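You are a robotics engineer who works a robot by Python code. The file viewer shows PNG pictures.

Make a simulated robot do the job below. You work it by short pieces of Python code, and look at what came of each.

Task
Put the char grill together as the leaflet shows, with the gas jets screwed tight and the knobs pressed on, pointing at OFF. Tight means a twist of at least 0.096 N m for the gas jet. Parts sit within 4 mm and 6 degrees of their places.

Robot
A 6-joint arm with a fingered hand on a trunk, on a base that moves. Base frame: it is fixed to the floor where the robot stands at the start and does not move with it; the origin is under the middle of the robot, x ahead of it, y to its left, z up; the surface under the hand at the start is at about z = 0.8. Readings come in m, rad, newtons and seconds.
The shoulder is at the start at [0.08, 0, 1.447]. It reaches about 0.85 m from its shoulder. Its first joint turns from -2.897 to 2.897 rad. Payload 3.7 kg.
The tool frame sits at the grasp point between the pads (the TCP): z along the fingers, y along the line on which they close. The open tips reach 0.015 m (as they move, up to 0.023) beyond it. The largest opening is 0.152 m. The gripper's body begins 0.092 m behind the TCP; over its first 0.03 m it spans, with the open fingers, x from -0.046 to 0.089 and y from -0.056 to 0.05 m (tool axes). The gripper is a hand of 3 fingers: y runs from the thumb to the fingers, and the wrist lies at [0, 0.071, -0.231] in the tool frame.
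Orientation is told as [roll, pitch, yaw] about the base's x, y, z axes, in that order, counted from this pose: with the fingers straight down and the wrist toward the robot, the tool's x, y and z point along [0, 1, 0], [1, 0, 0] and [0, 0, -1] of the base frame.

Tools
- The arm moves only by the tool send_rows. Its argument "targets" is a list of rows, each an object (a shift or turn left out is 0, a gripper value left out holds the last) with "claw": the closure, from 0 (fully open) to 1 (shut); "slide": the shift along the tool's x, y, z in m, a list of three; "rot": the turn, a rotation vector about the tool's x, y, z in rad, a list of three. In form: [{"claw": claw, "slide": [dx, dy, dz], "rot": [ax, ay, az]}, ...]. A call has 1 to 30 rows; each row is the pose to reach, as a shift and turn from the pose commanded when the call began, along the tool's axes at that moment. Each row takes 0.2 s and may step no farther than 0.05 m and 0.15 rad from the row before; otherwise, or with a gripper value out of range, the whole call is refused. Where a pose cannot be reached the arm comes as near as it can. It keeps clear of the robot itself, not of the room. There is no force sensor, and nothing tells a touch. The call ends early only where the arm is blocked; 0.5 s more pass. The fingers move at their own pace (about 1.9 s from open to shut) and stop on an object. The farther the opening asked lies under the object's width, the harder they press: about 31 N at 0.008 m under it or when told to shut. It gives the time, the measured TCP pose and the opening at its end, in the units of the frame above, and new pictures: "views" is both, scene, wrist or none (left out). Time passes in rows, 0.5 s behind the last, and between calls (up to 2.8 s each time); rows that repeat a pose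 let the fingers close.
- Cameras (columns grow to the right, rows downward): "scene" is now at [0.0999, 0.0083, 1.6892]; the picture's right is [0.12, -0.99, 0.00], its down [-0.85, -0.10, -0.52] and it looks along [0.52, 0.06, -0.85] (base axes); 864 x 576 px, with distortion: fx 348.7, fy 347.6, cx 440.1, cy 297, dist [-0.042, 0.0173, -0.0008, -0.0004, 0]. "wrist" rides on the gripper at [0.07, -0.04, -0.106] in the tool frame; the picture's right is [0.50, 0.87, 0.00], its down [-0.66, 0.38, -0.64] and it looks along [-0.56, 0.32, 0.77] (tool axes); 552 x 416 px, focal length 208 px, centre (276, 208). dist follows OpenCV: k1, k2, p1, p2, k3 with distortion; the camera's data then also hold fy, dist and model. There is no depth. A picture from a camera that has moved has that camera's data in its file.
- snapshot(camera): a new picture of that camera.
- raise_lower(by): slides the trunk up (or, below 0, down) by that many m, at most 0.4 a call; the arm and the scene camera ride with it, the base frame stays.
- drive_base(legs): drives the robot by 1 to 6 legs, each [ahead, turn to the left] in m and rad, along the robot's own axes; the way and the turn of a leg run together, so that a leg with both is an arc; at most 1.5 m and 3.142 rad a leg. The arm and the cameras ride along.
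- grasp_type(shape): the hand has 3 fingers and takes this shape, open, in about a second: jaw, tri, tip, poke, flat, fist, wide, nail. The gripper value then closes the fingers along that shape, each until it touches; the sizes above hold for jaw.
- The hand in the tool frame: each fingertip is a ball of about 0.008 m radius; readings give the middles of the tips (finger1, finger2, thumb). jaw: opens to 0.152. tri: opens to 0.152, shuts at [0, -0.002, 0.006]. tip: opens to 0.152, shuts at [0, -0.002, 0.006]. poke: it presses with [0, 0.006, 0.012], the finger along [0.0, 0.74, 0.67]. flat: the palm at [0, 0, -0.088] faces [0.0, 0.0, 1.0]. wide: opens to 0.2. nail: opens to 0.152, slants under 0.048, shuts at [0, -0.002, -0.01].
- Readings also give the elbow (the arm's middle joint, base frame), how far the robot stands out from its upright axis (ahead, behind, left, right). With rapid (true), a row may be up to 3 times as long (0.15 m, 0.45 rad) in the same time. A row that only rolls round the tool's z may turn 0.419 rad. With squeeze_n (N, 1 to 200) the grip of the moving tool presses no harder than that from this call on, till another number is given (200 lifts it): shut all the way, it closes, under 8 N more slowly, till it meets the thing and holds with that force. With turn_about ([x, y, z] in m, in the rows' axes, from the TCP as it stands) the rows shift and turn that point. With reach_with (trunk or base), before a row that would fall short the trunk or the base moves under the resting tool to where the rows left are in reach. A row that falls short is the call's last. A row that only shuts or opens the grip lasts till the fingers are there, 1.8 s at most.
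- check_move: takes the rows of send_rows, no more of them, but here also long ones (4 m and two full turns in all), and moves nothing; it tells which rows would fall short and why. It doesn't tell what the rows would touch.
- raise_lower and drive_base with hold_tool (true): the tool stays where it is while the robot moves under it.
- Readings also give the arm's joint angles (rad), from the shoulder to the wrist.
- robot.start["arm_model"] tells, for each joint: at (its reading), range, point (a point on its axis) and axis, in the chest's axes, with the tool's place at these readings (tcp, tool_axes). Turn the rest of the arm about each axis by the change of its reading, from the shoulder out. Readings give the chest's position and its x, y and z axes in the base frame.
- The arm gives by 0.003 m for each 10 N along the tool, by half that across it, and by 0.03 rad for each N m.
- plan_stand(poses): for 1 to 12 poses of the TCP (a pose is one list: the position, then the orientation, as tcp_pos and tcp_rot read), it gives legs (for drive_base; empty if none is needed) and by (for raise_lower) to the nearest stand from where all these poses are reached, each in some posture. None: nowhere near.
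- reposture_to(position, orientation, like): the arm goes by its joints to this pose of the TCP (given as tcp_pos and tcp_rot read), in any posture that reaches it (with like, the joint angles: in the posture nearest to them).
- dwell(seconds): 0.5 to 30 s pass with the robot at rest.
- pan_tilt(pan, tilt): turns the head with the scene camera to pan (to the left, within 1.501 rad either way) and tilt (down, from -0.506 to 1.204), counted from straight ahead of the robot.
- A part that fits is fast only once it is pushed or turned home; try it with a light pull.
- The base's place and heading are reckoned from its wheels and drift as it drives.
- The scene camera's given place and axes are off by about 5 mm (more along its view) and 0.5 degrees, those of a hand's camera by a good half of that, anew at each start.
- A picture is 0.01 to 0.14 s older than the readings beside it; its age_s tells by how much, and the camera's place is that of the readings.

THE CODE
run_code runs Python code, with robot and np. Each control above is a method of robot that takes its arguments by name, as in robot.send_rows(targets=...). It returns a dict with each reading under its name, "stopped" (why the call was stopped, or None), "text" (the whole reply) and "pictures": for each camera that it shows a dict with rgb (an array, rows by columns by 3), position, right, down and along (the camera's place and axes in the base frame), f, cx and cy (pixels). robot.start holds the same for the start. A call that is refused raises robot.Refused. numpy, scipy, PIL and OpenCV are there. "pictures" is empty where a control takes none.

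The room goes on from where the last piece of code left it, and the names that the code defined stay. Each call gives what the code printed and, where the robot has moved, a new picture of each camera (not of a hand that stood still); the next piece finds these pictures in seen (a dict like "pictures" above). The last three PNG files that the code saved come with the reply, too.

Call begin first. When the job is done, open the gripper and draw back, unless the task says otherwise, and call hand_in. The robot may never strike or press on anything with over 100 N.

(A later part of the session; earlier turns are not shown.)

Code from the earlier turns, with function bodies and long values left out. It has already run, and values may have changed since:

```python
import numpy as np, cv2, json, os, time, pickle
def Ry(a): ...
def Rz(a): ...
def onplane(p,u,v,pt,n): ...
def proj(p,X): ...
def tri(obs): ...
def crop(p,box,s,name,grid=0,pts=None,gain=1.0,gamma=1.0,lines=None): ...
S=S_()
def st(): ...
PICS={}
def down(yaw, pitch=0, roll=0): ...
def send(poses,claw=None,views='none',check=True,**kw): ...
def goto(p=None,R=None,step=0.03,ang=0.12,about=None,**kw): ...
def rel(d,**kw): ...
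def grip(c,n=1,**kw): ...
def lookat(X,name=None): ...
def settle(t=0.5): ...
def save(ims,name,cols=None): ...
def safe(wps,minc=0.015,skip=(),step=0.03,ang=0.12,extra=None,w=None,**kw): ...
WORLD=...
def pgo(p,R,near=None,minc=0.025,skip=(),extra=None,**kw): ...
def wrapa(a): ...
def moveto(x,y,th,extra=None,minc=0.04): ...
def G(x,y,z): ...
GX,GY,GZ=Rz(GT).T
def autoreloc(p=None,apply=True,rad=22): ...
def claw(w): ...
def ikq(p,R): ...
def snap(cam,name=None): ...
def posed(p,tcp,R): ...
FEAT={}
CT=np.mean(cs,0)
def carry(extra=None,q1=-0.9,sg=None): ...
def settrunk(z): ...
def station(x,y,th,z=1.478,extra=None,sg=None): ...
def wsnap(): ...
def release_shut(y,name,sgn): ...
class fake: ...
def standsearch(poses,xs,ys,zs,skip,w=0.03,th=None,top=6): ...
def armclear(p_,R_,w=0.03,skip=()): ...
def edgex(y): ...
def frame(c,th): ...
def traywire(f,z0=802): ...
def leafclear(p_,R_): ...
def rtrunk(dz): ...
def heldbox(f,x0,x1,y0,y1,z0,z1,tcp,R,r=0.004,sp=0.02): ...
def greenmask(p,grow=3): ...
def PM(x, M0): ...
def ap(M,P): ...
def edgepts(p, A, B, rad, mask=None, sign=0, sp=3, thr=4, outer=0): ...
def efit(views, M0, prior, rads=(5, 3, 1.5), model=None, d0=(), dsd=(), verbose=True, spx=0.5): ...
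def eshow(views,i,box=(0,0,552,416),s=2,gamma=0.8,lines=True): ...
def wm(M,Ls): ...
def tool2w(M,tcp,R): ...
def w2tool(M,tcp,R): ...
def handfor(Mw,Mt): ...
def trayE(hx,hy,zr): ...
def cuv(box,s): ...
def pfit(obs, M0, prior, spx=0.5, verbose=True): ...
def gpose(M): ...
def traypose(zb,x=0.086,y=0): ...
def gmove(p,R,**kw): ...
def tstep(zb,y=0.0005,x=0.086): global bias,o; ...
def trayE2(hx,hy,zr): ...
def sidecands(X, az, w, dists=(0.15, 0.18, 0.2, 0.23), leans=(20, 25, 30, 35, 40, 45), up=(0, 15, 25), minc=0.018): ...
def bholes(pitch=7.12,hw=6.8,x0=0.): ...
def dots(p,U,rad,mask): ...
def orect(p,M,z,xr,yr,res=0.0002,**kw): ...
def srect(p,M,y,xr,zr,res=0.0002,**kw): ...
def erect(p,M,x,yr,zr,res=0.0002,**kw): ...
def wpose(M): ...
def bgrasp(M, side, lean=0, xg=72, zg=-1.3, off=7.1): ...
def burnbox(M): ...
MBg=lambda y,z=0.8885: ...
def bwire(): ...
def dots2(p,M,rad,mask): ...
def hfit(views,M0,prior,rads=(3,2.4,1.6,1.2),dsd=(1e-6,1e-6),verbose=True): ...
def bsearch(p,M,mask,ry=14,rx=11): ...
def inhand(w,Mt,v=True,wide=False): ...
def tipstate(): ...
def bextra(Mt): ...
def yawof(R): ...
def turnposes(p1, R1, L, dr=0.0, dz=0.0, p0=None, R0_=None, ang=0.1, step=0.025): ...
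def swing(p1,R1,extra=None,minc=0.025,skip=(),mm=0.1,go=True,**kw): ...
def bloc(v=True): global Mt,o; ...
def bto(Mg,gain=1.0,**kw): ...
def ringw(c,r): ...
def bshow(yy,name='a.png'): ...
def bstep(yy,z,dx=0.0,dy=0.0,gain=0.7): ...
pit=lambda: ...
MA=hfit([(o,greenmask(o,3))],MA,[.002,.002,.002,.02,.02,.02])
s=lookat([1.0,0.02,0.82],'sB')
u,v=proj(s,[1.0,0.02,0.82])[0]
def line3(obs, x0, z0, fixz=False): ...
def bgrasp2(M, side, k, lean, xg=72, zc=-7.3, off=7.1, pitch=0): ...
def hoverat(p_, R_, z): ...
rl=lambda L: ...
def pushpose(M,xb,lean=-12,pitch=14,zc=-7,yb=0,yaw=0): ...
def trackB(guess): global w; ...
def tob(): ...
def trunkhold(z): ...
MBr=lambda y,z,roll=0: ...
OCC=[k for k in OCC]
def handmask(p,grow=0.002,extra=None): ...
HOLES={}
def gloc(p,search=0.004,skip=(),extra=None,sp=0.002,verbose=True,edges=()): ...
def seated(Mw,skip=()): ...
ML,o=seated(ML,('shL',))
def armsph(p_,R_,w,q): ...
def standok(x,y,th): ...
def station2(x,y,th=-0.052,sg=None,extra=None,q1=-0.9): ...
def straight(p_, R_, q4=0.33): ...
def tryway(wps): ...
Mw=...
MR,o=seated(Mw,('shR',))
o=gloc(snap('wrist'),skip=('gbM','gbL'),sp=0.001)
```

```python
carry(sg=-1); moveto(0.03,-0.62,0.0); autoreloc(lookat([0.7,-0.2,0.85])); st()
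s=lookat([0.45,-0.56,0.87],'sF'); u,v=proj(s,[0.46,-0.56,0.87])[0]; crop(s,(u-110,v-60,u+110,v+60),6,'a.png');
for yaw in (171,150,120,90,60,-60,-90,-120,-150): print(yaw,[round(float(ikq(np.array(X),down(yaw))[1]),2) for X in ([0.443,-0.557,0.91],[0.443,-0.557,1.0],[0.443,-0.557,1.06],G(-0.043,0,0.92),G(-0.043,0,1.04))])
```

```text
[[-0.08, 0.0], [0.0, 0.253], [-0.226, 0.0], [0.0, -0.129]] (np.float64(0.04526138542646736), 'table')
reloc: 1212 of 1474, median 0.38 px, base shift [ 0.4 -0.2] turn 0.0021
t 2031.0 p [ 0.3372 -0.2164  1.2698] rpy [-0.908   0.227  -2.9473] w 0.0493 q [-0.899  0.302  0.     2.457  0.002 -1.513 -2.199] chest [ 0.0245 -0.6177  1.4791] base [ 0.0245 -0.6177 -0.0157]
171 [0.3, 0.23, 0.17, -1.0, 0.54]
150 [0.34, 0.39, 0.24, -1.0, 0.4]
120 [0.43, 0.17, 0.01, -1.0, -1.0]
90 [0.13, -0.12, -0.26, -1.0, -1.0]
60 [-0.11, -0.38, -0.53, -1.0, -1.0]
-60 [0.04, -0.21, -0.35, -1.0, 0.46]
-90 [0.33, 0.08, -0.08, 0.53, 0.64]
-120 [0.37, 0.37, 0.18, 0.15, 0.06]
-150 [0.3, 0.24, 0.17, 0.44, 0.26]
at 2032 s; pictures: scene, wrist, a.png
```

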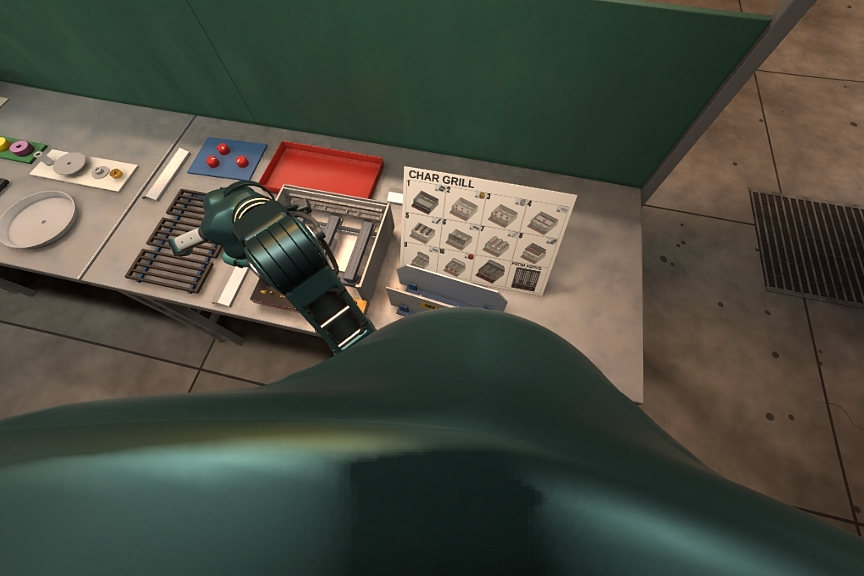

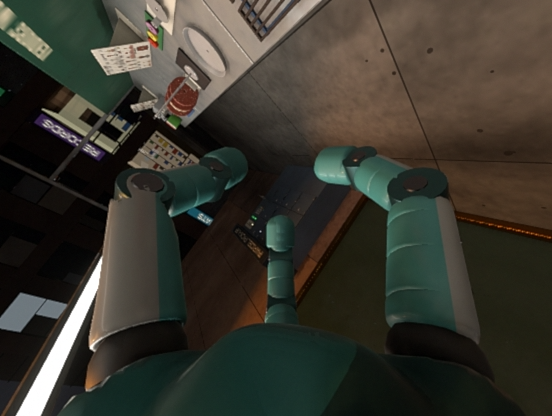

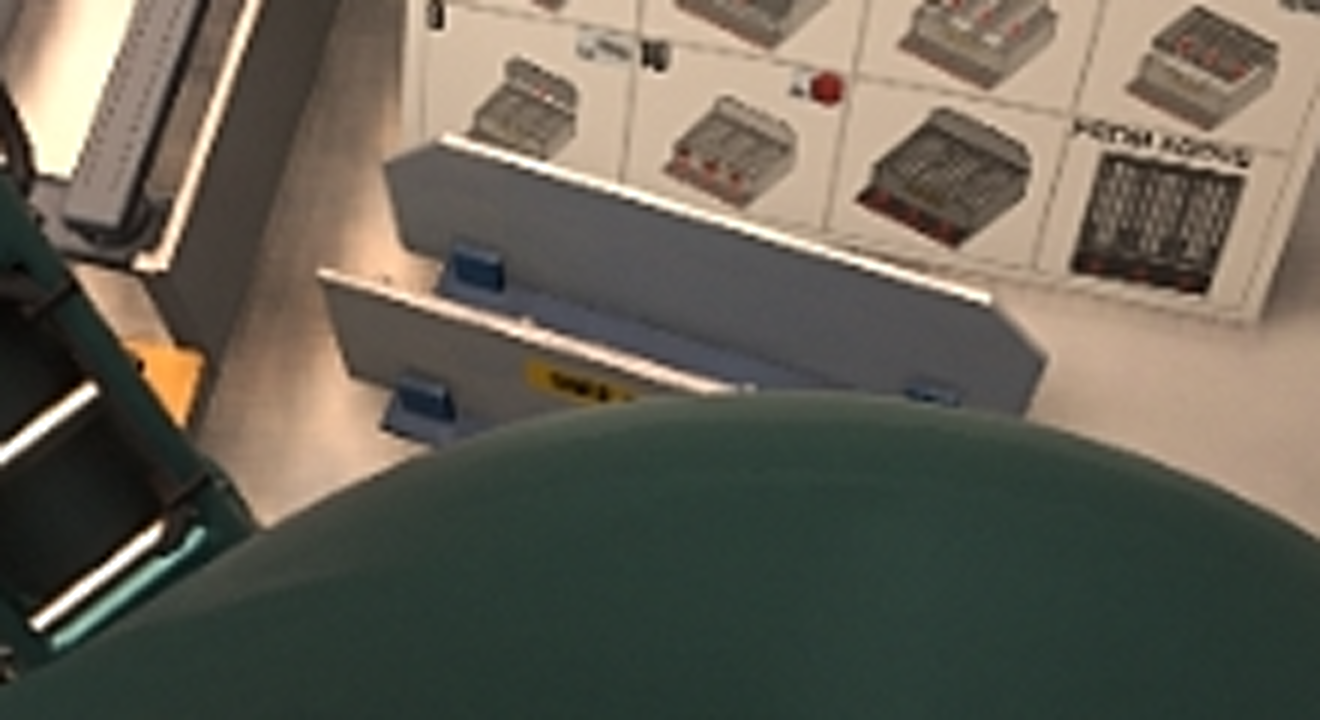

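```python
WF=[]
for X,yaw in [([0.443,-0.557,0.975],171),([0.44,-0.60,0.975],141),([0.445,-0.56,0.975],-120),([0.45,-0.49,0.975],-60)]:
    try:
        R_=down(yaw) if yaw!=-60 else down(-45,-20)
        if abs(wrapa(np.radians(yaw)-yawof(S.Rc)))<1.2 and len(WF) in (1,3): safe([(X,R_)],minc=0.02)
        else: pgo(X,R_,minc=0.03)
        settle(); WF.append(wsnap())
    except RuntimeError as e: print(yaw,e)
for i,w in enumerate(WF): PICS['f%d'%i]=w
save([crop(w,(0,0,552,330),2.2,None,gamma=0.7) for w in WF[:2]],'a.png',1)
save([crop(w,(0,0,552,330),2.2,None,gamma=0.7) for w in WF[2:]],'b.png',1)
```

```text
at 2051 s; pictures: scene, wrist, a.png, b.png
```

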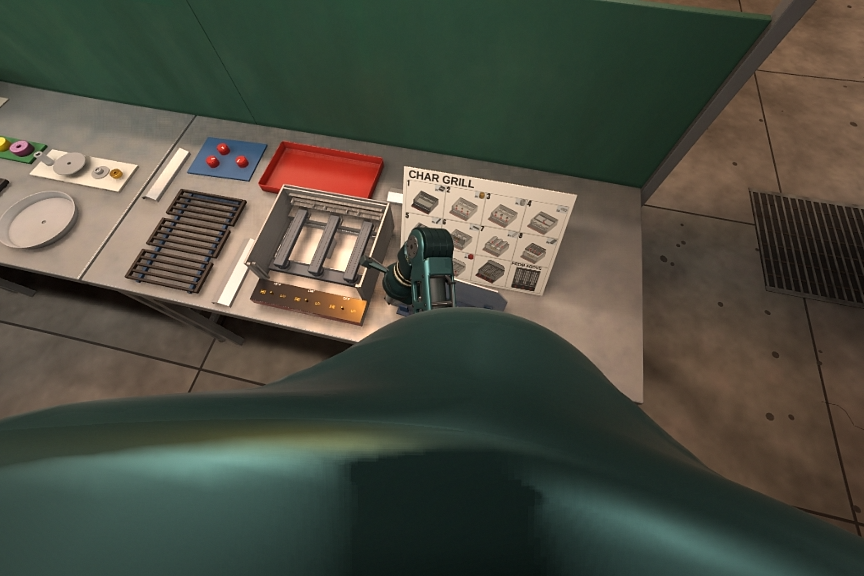

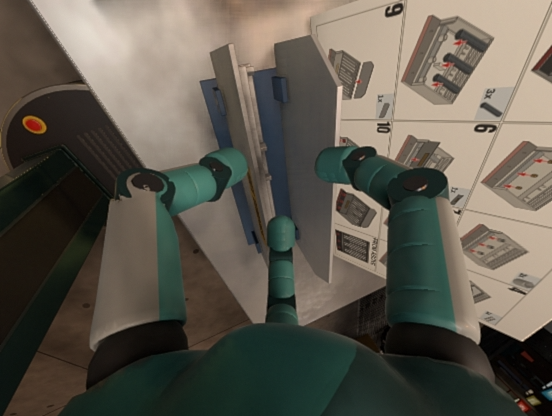

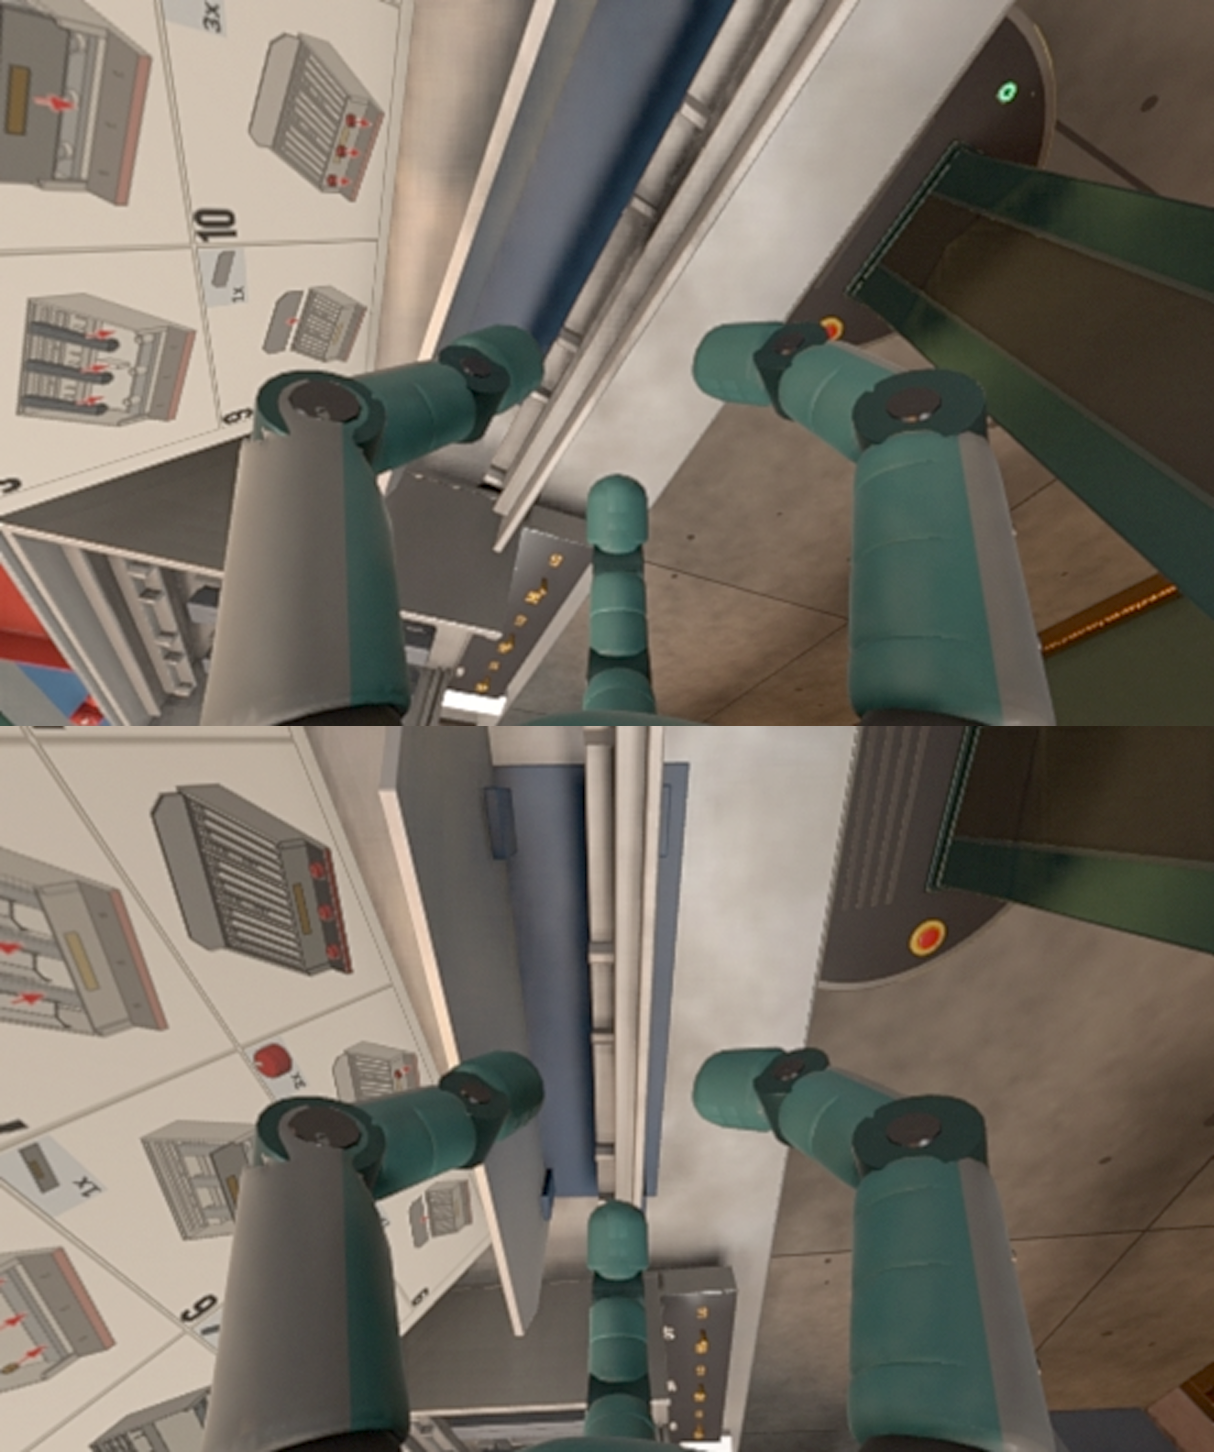

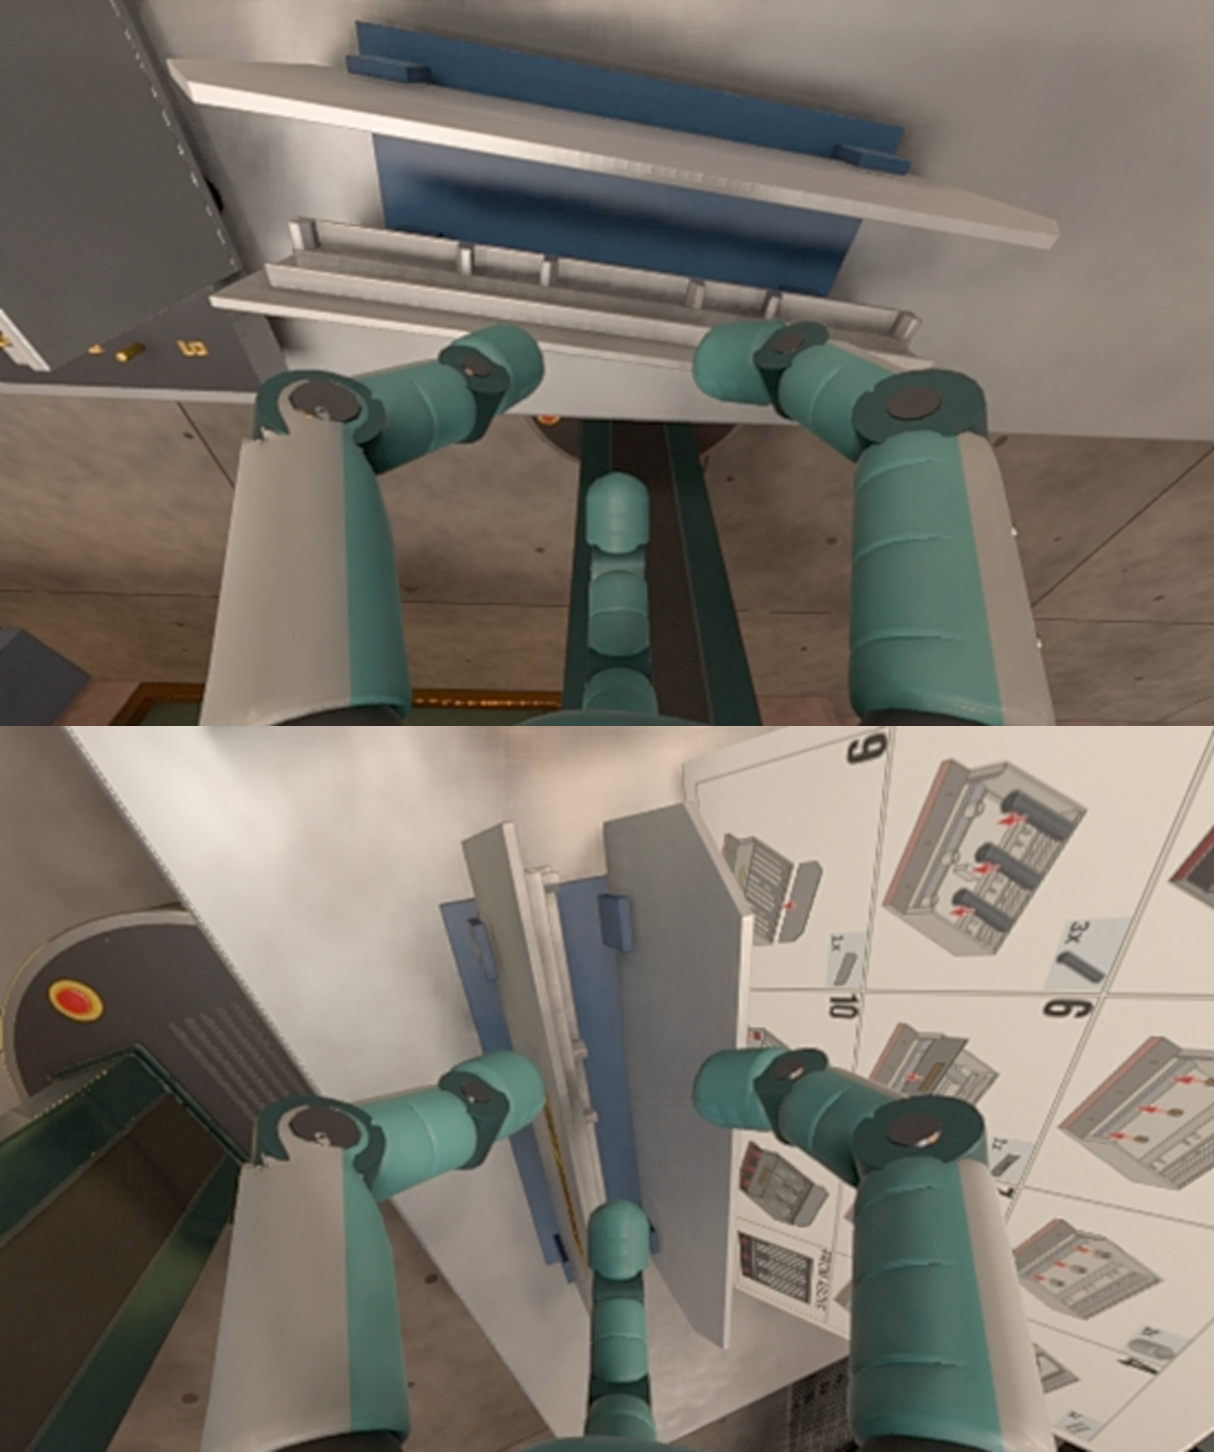

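```python
grip(claw(0.09))
cs=sidecands([0.443,-0.557,0.87],171,0.09,dists=(0.18,0.2,0.23),leans=(20,30,40,50),up=(0,15,25),minc=0.025); print([tuple(float(x) for x in c[:5]) for c in cs[:3]])
pgo(cs[0][5],cs[0][6],minc=0.025); settle(); WF.append(wsnap())
pgo([0.435,-0.70,0.985],down(141),minc=0.025); settle(); WF.append(wsnap())
safe([([0.49,-0.68,1.0],down(141))],minc=0.02); settle(); WF.append(wsnap())
for i,w in enumerate(WF): PICS['f%d'%i]=w
save([crop(WF[4],(0,0,552,330),2.5,None,gamma=0.7)],'a.png',1)
save([crop(w,(100,0,452,330),2.2,None,gamma=0.7) for w in WF[5:]],'b.png',2)
```

```text
[(-0.0, 0.23, 50.0, 0.0, 0.029), (10.0, 0.23, 40.0, 0.0, 0.031), (15.0, 0.23, 50.0, 15.0, 0.046)]
at 2065 s; pictures: scene, wrist, a.png, b.png
```

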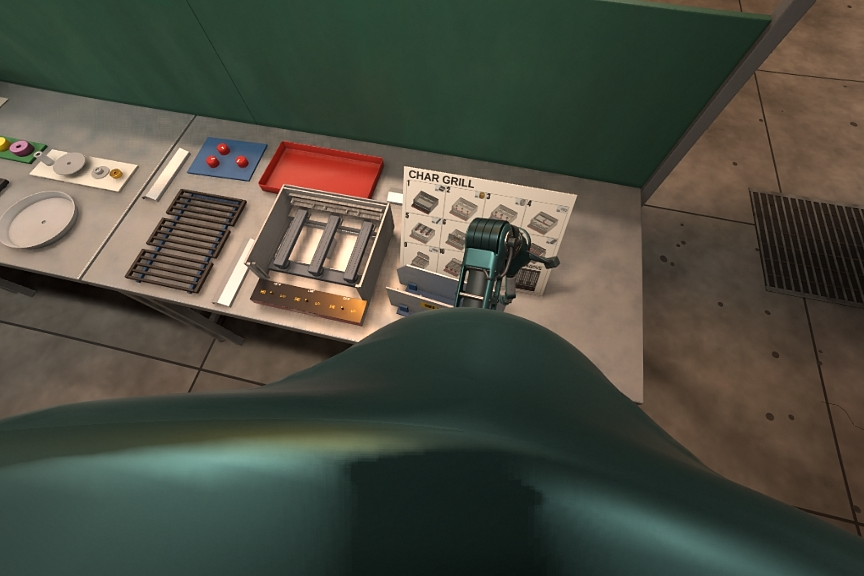

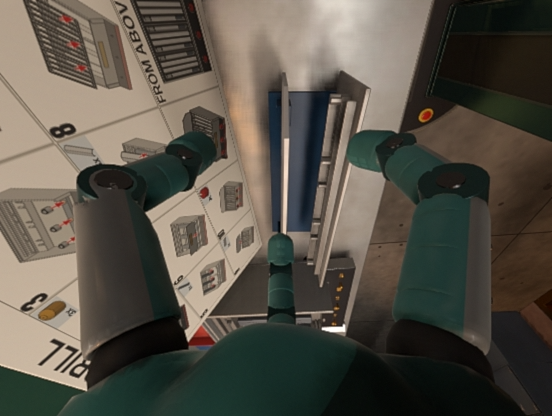

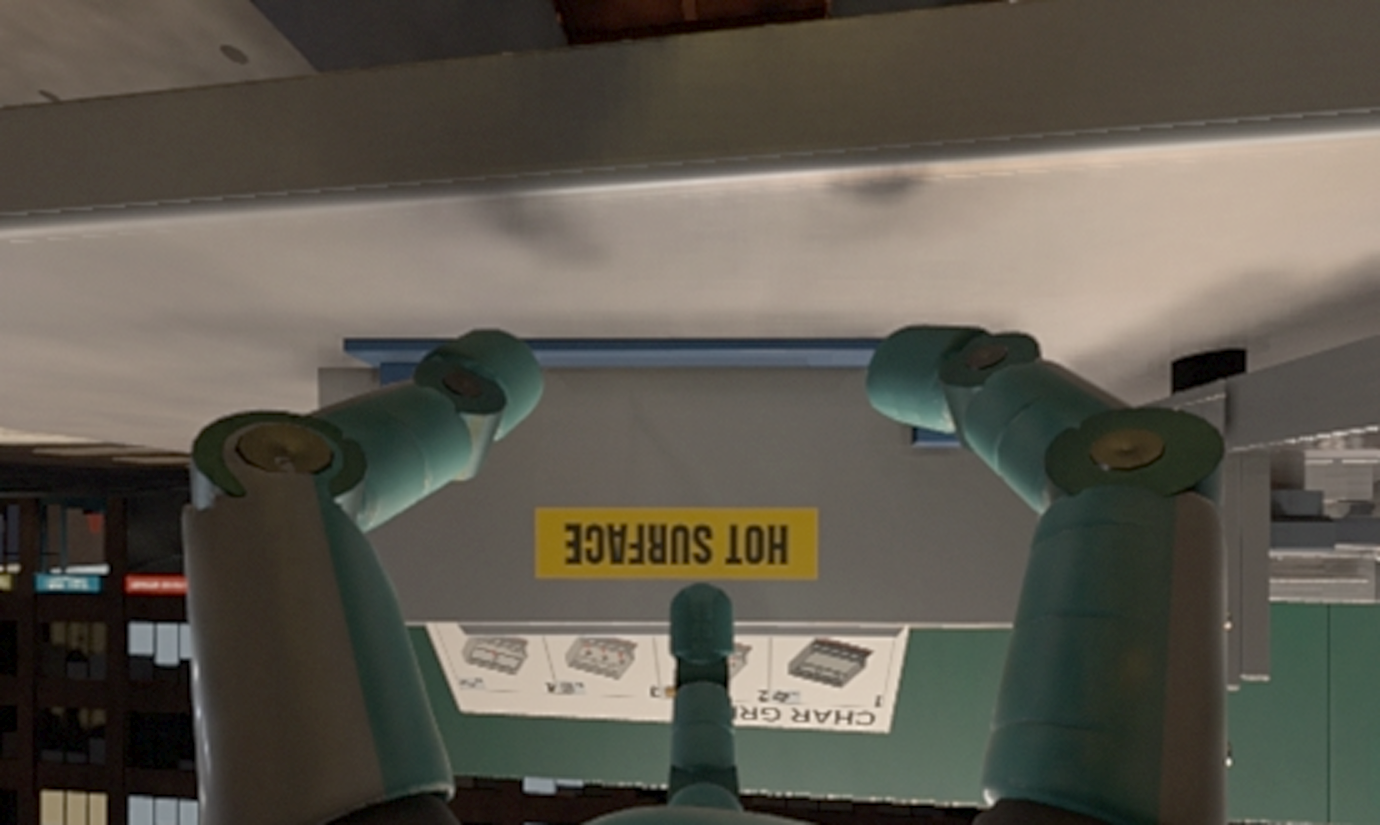

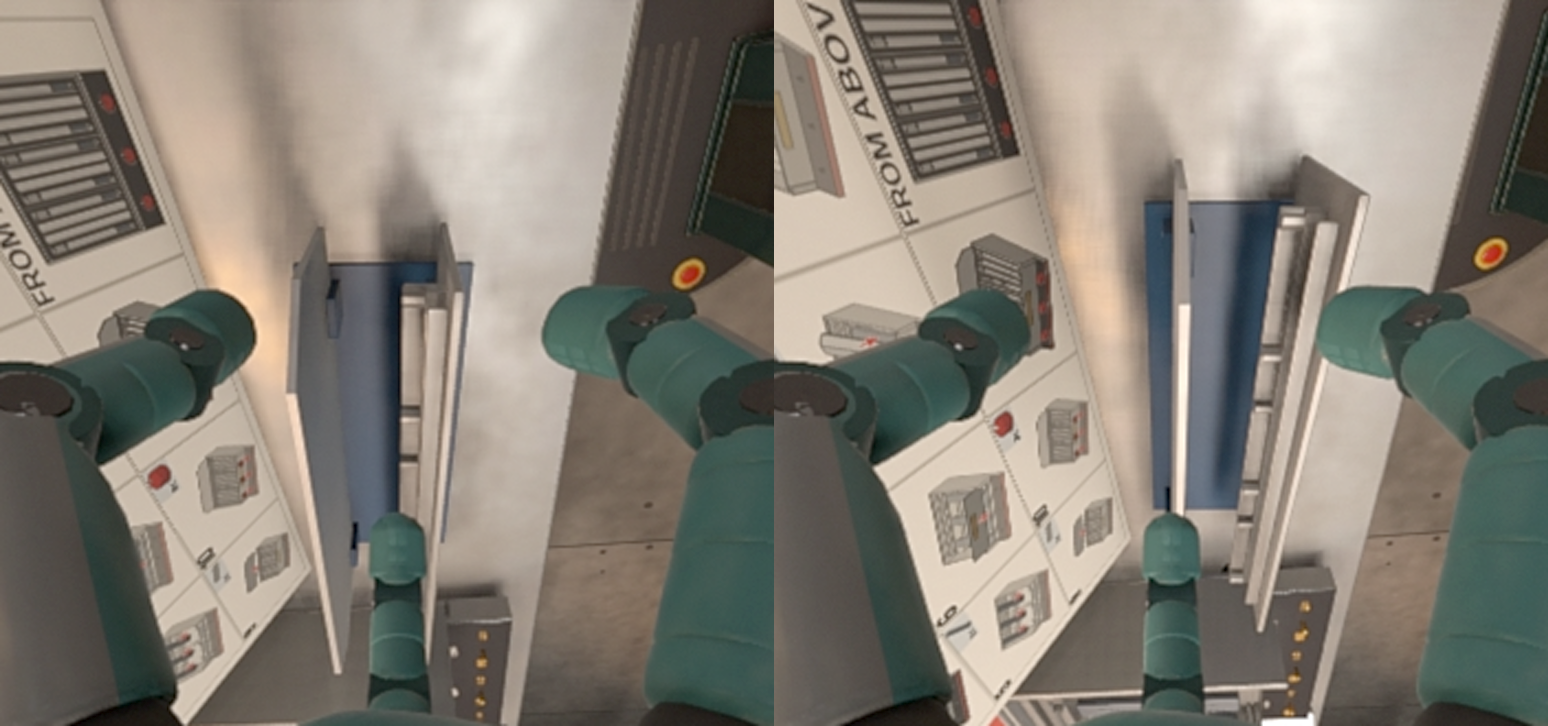

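```python
def zoomset(items,name,h=14,s=12,cols=4,gamma=0.7):
    ims=[]
    for p,X in items:
        u,v=proj(p,X)[0] if len(X)==3 else X; u=int(np.clip(round(u),h,p['rgb'].shape[1]-h)); v=int(np.clip(round(v),h,p['rgb'].shape[0]-h))
        ims.append(crop(p,(u-h,v-h,u+h,v+h),s,None,gamma=gamma,grid=5))
    save(ims,name,cols)
c=cuv((0,0),2.2); c2=cuv((100,0),2.2)
items=[(WF[0],c(499,548)),(WF[2],c(213,300)),(WF[3],c(508,824-726)),(WF[6],c2(1261-774,628)),
 (WF[5],c2(458,293)),(WF[6],c2(1366-774,196)),(WF[5],c2(443,224)),(WF[6],c2(1305-774,157)),
 (WF[2],c(268,272)),(WF[2],c(297,232)),(WF[5],c2(430,300)),(WF[6],c2(1310-774,218))]
zoomset(items,'a.png')
```

```text
at 2065 s; pictures: a.png
```

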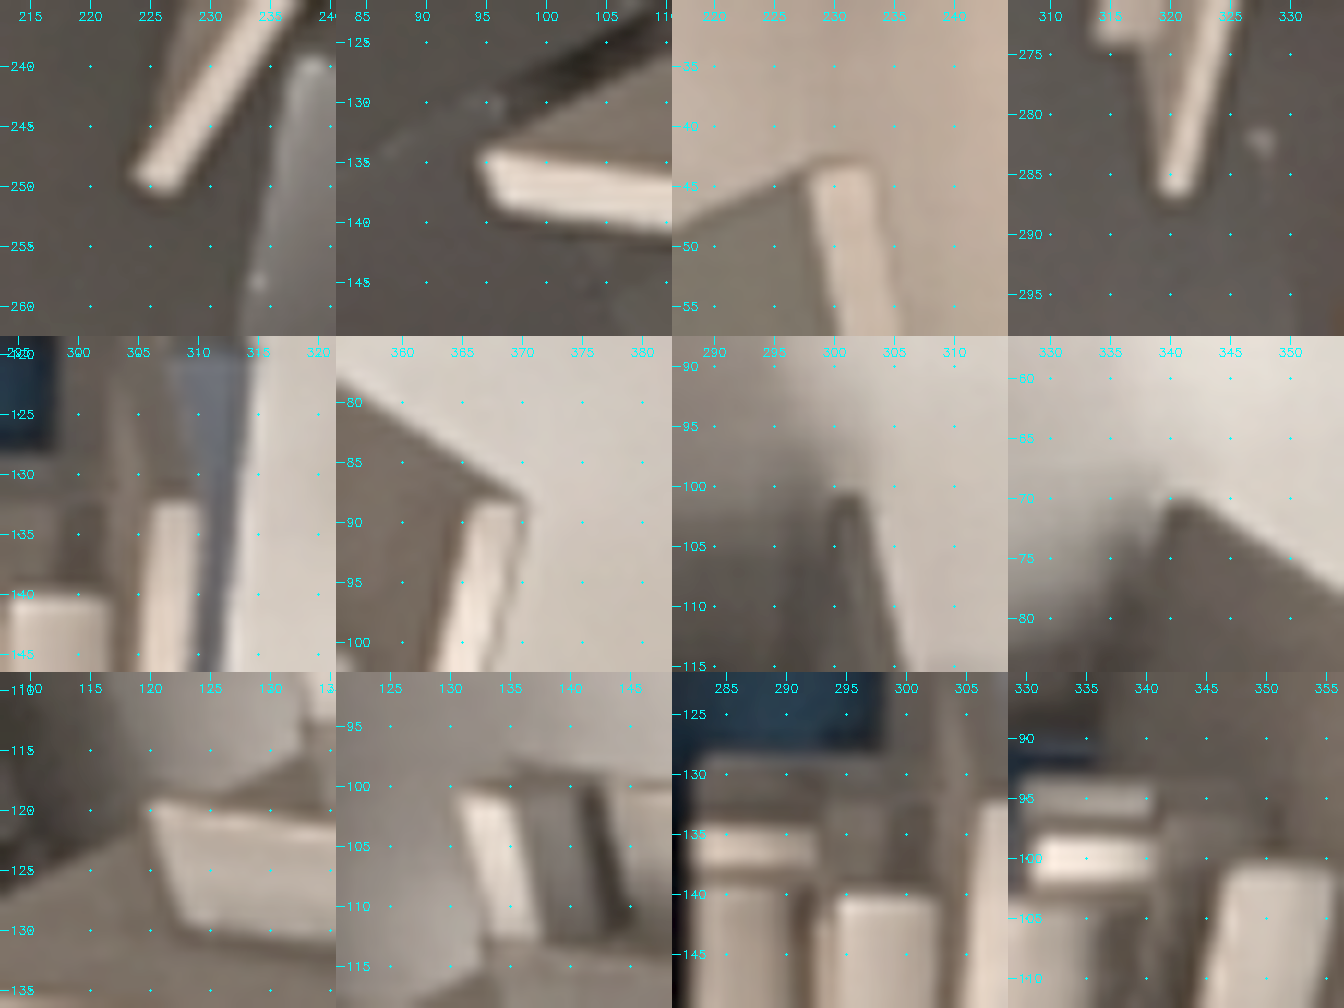

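```python
Lt=tri([(WF[0],225.3,250.1),(WF[2],95.4,136.6),(WF[3],230.4,43.7),(WF[6],320.5,287)]); Rt_=tri([(WF[5],308.1,132.2),(WF[6],367.9,88.2)]); Rb=tri([(WF[5],301.2,100.6),(WF[6],341,70)])
print(Lt,Rt_,Rb,np.linalg.norm(Lt[0]-Rt_[0]))
d=Lt[0]-Rt_[0]; MF=(Rz(np.arctan2(d[1],d[0])-np.pi/2),(Lt[0]+Rt_[0])/2); print(wpose(MF))
inF=lambda X:np.round(MF[0].T@(X-MF[1])*1000,1)
print('bottom',inF(Rb[0]))
print('grate ledge rear corner',inF(tri([(WF[5],294.2,140.3),(WF[6],346.5,100.7)])[0]),'front',inF(tri([(WF[5],302.4,140.3),(WF[6],355.2,100.7)])[0]))
print('guide top',inF(tri([(WF[5],282.8,134.5),(WF[6],330.8,98.2)])[0]),inF(tri([(WF[5],292.3,134.5),(WF[6],340.6,98.2)])[0]))
c=cuv((0,0),2.5)
for nm,uv in dict(lab1=(536,507),lab2=(817,579),top=(500,622),bot=(319,368),clip=(912,447)).items(): print(nm,inF(onplane(WF[4],*c(*uv),ap(MF,(-1.8,0,0))[0],MF[0][:,0])))
ims=[orect(WF[i],MF,0,(-12,28),(-160,160),0.0003,grid=0.005,gamma=0.7) for i in (1,5,6,0)]+[orect(WF[i],MF,-17,(-12,28),(-160,160),0.0003,grid=0.005,gamma=0.7) for i in (1,5)]+[orect(WF[i],MF,-44,(-12,28),(-160,160),0.0003,grid=0.005,gamma=0.7) for i in (1,5,6,2)]
save(ims,'a.png')
```

```text
(array([ 0.459 , -0.4117,  0.9161]), [array([0.62, 0.55]), array([-0.24, -0.34]), array([ 1.76, -0.66]), array([ 0.22, -0.43])]) (array([ 0.4123, -0.7122,  0.9124]), [array([-0.21, -0.33]), array([0.2 , 0.36])]) (array([ 0.4092, -0.7121,  0.8051]), [array([-0.17, -0.29]), array([0.15, 0.31])]) 0.3041176855696608
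(array([ 435.6, -562. ,  914.2]), array([ 0.  ,  0.  , -8.82]))
bottom [  -3.1 -152.4 -109.1]
grate ledge rear corner [  10.6 -138.9  -17.6] front [   2.8 -139.   -17.2]
guide top [  21.  -137.   -37.1] [  11.2 -136.9  -37.2]
lab1 [ -1.8 -60.  -48.7]
lab2 [ -1.8  60.4 -17.9]
top [ -1.8 -75.5   0.7]
bot [  -1.8 -153.8 -108.5]
clip [ -1.8 100.8 -74.3]
at 2065 s; pictures: a.png
```

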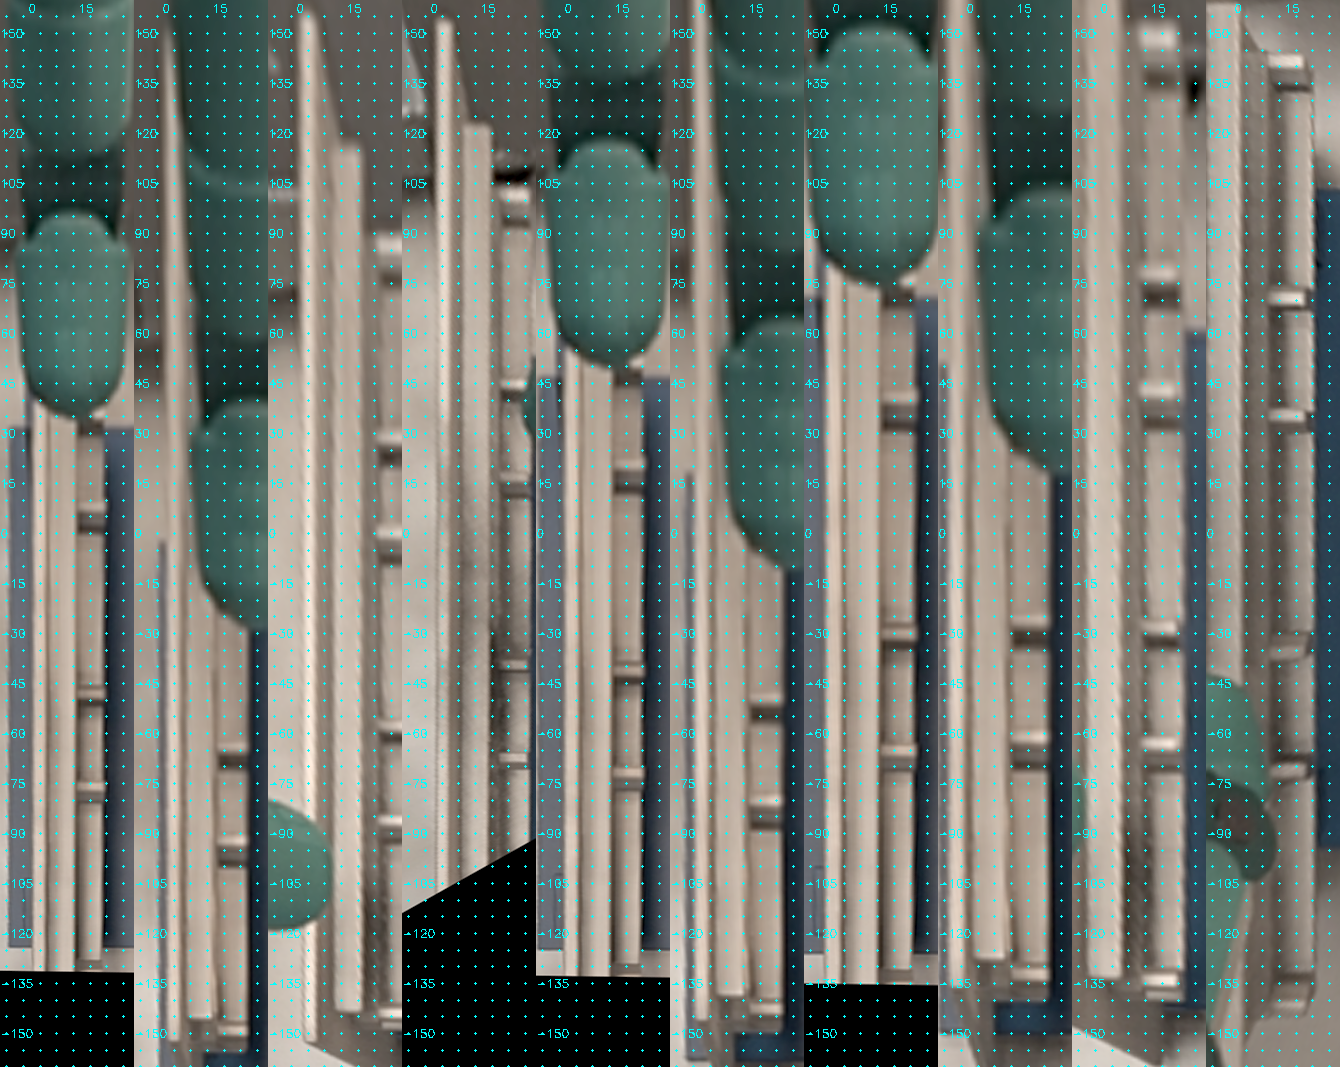

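```python
def topE(hw,t): return [((t,-hw+3,0),(t,hw-3,0)),((-t,-hw+3,0),(-t,hw-3,0))]
def mk(i):
    def E(hw,t,h):
        e=topE(hw,t)
        if i in (0,2,3,6): e+=[((-t+.3,hw,0),(t-.3,hw,0))]
        if i in (5,6): e+=[((-t+.3,-hw,0),(t-.3,-hw,0))]
        if i==2: e+=[((t,hw,-1),(t,hw,-14))]
        if i==0: e+=[((t,hw,-1),(t,hw,-12))]
        if i==3: e+=[((-t,hw,-2),(-t,hw,-h+2)),((-t,hw-2,-h),(-t,hw-22,-h))]
        if i==5: e+=[((-t,-hw,-2),(-t,-hw,-h+2)),((t,-hw+2,-h),(t,-hw+22,-h))]
        if i==6: e+=[((-t,-hw,-2),(-t,-hw,-h+2)),((t,-hw+2,-h),(t,-hw+22,-h))]
        if i==4: e=[((-t,-120,0),(-t,120,0)),((-t,-hw,-h+1),(-t,-hw,-h+18)),((-t,-hw+1,-h),(-t,-hw+20,-h)),((-t,-50,-h),(-t,70,-h))]
        return e
    return E
V=[(WF[i],mk(i),handmask(WF[i],0.001)) for i in range(7)]
M0=(MF[0]@Ry(np.radians(1.6)),ap(MF,(1,0,0))[0])
MF2=efit(V,M0,[.002,.002,.002,.005,.02,.005],d0=(152,1.9,109),dsd=(1.5,0.5,2),rads=(2,1.5,1.2),verbose=2); print(wpose(MF2))
save([eshow(V,3,(190,20,290,140),6),eshow(V,5,(270,85,340,205),6),eshow(V,6,(310,55,390,175),6)],'a.png')
save([eshow(V,2,(80,80,260,180),6),eshow(V,4,(110,120,290,270),5)],'b.png',1)
```

```text
efit d [-1.2  0.2  0.2] [0.05 0.31 0.22] dims [152.3   1.8 108.4] sd [0.1 0.1 0.2] [0.07 0.1  0.04] [0.1 0.1 0.3]
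   [(0, 0, 122, -0.7), (0, 1, 122, -0.4), (0, 2, 2, 0.4), (0, 3, 2, 0.2), (1, 0, 58, 0.2), (1, 1, 59, 0.0), (2, 0, 57, 0.3), (2, 1, 51, -0.4), (2, 2, 2, 1.1), (2, 3, 3, 0.8), (3, 0, 39, 0.6), (3, 1, 41, 0.5), (3, 2, 2, -0.9), (3, 3, 6, 0.1), (3, 4, 7, -0.3), (4, 0, 62, -0.2), (4, 1, 4, 0.0), (4, 2, 5, -0.1), (4, 3, 38, 0.0), (5, 0, 38, 0.1), (5, 1, 45, 0.0), (5, 2, 2, 0.1), (5, 3, 10, 0.0), (5, 4, 3, -0.1), (6, 0, 58, -0.4), (6, 1, 57, -0.8), (6, 2, 2, 0.8), (6, 3, 2, -0.1), (6, 4, 10, -0.0), (6, 5, 5, -0.7)]
(array([ 435.4, -561.9,  914.4]), array([ 0.  ,  1.91, -8.6 ]))
at 2065 s; pictures: a.png, b.png
```

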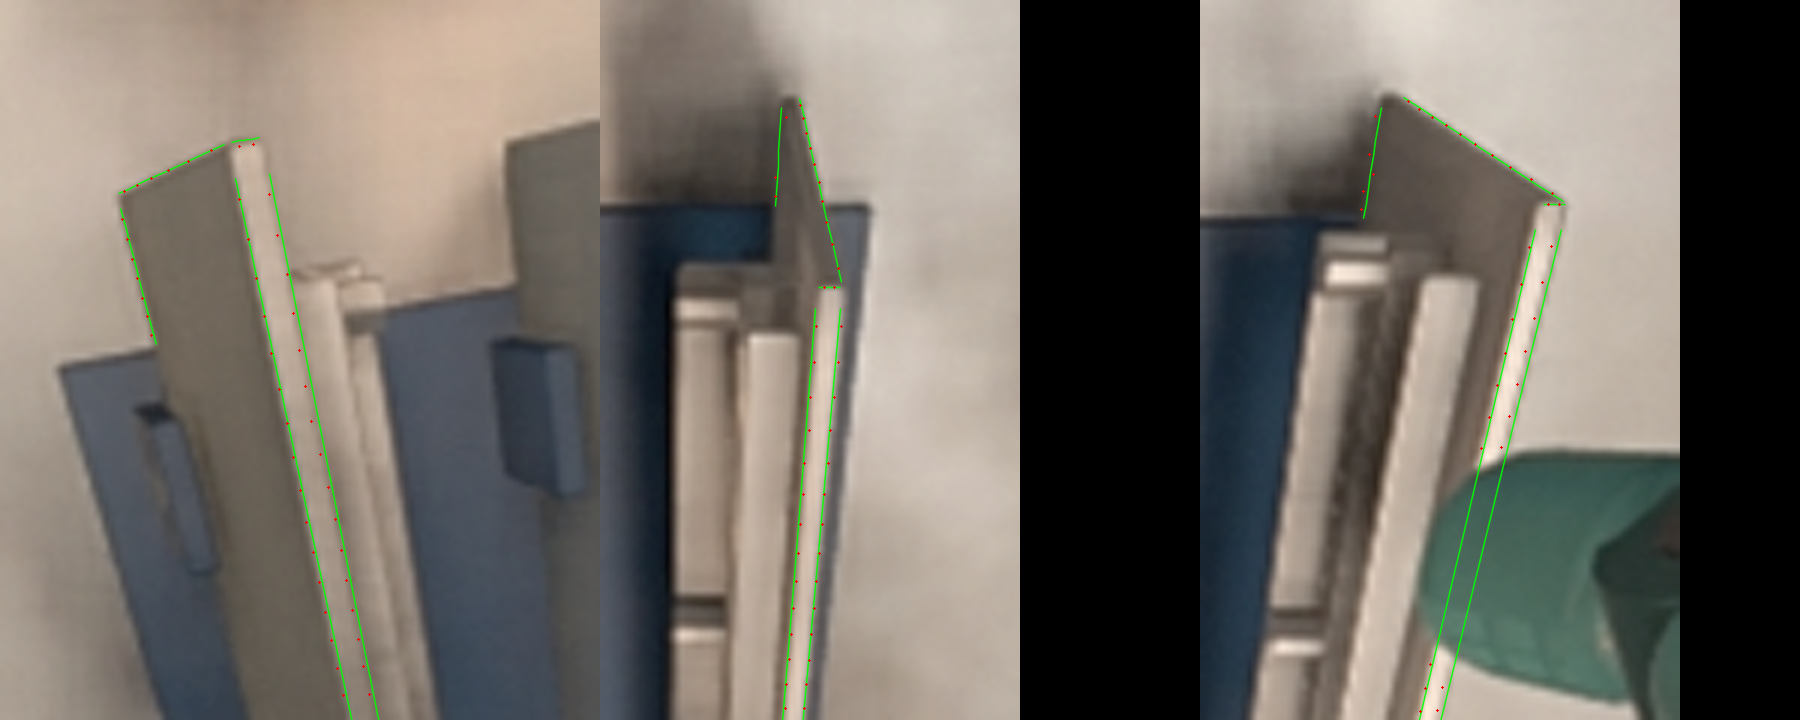

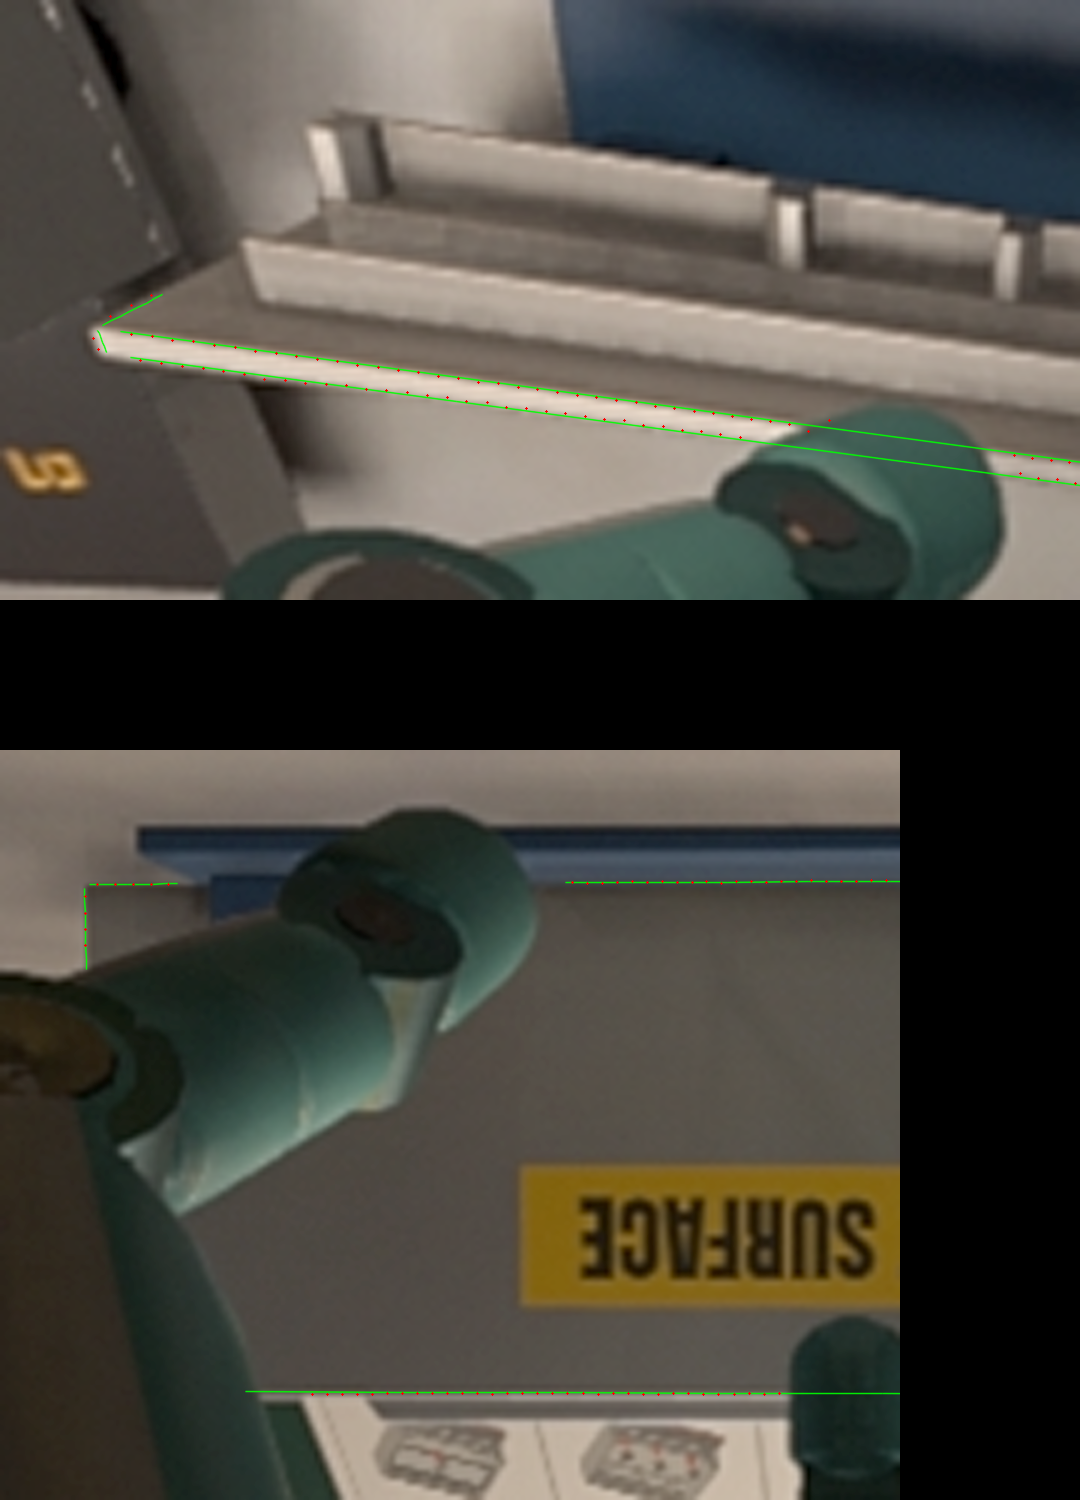

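```python
MF=MF2
grip(claw(0.09)); station(0.07,-0.25,-0.05,sg=-1)
WS=[]
for X,yaw in [(G(-0.043+0.0,0.148-0.005,0.975),150-3),(G(-0.043,0.10,0.975),90-3),(G(-0.043,-0.148+0.03,0.975),150-3),(G(-0.043,-0.148+0.005,0.975),-30-3),(G(-0.0,-0.11,0.975),-90-3)]:
    try:
        R_=down(yaw) if yaw!=-33 else down(-45,-22)
        pgo(X,R_,near=S.q,minc=0.025); settle(); w=snap('wrist')
        try: o=gloc(w,sp=0.001)
        except RuntimeError: o=posed(w,(w['tcp']+w['position']-w['R']@CT)/2,w['R']); print('no features')
        WS.append(o)
    except RuntimeError as e: print(yaw,e)
save([crop(w,(0,0,552,330),1.3,None,gamma=0.7) for w in WS],'a.png',2)
```

```text
[[0.0, 1.466], [0.37, 0.0], [0.0, -1.501]] (np.float64(0.17034386664734405), 'table')
reloc: 1275 of 1493, median 0.31 px, base shift [-17.8   1.4] turn 0.0025
t 2081.6 p [0.3475 0.1594 1.2732] rpy [-0.902   0.228  -2.8968] w 0.0896 q [-0.911  0.314  0.     2.45  -0.009 -1.517 -2.201] chest [ 0.0561 -0.2578  1.478 ] base [ 0.0561 -0.2578  0.0281]
gloc ['kL', 'OFFL', 'HIL', 'LOL', 'gbL#44'] med 0.09 shift [ 0.7 -0.6  0.2 -0.6 -0.6  0. ] sd [0.22 0.22 0.24]
87 no ik
gloc ['kM', 'LOM', 'kR', 'OFFR', 'HIR', 'LOR', 'gbM#31', 'gbL#36', 'gbR#17'] med 0.35 shift [ 0.9  0.5 -0.  -1.2  0.3  0.9] sd [0.23 0.19 0.23]
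-33 no ik
gloc ['kL', 'OFFL', 'HIL', 'LOL', 'OFFM', 'kR', 'OFFR', 'HIR', 'LOR', 'gbM#13', 'gbR#29'] med 0.12 shift [ 0.6 -1.   0.9  0.4  0.5 -1.9] sd [0.14 0.13 0.21]
at 2097 s; pictures: scene, wrist, a.png
```

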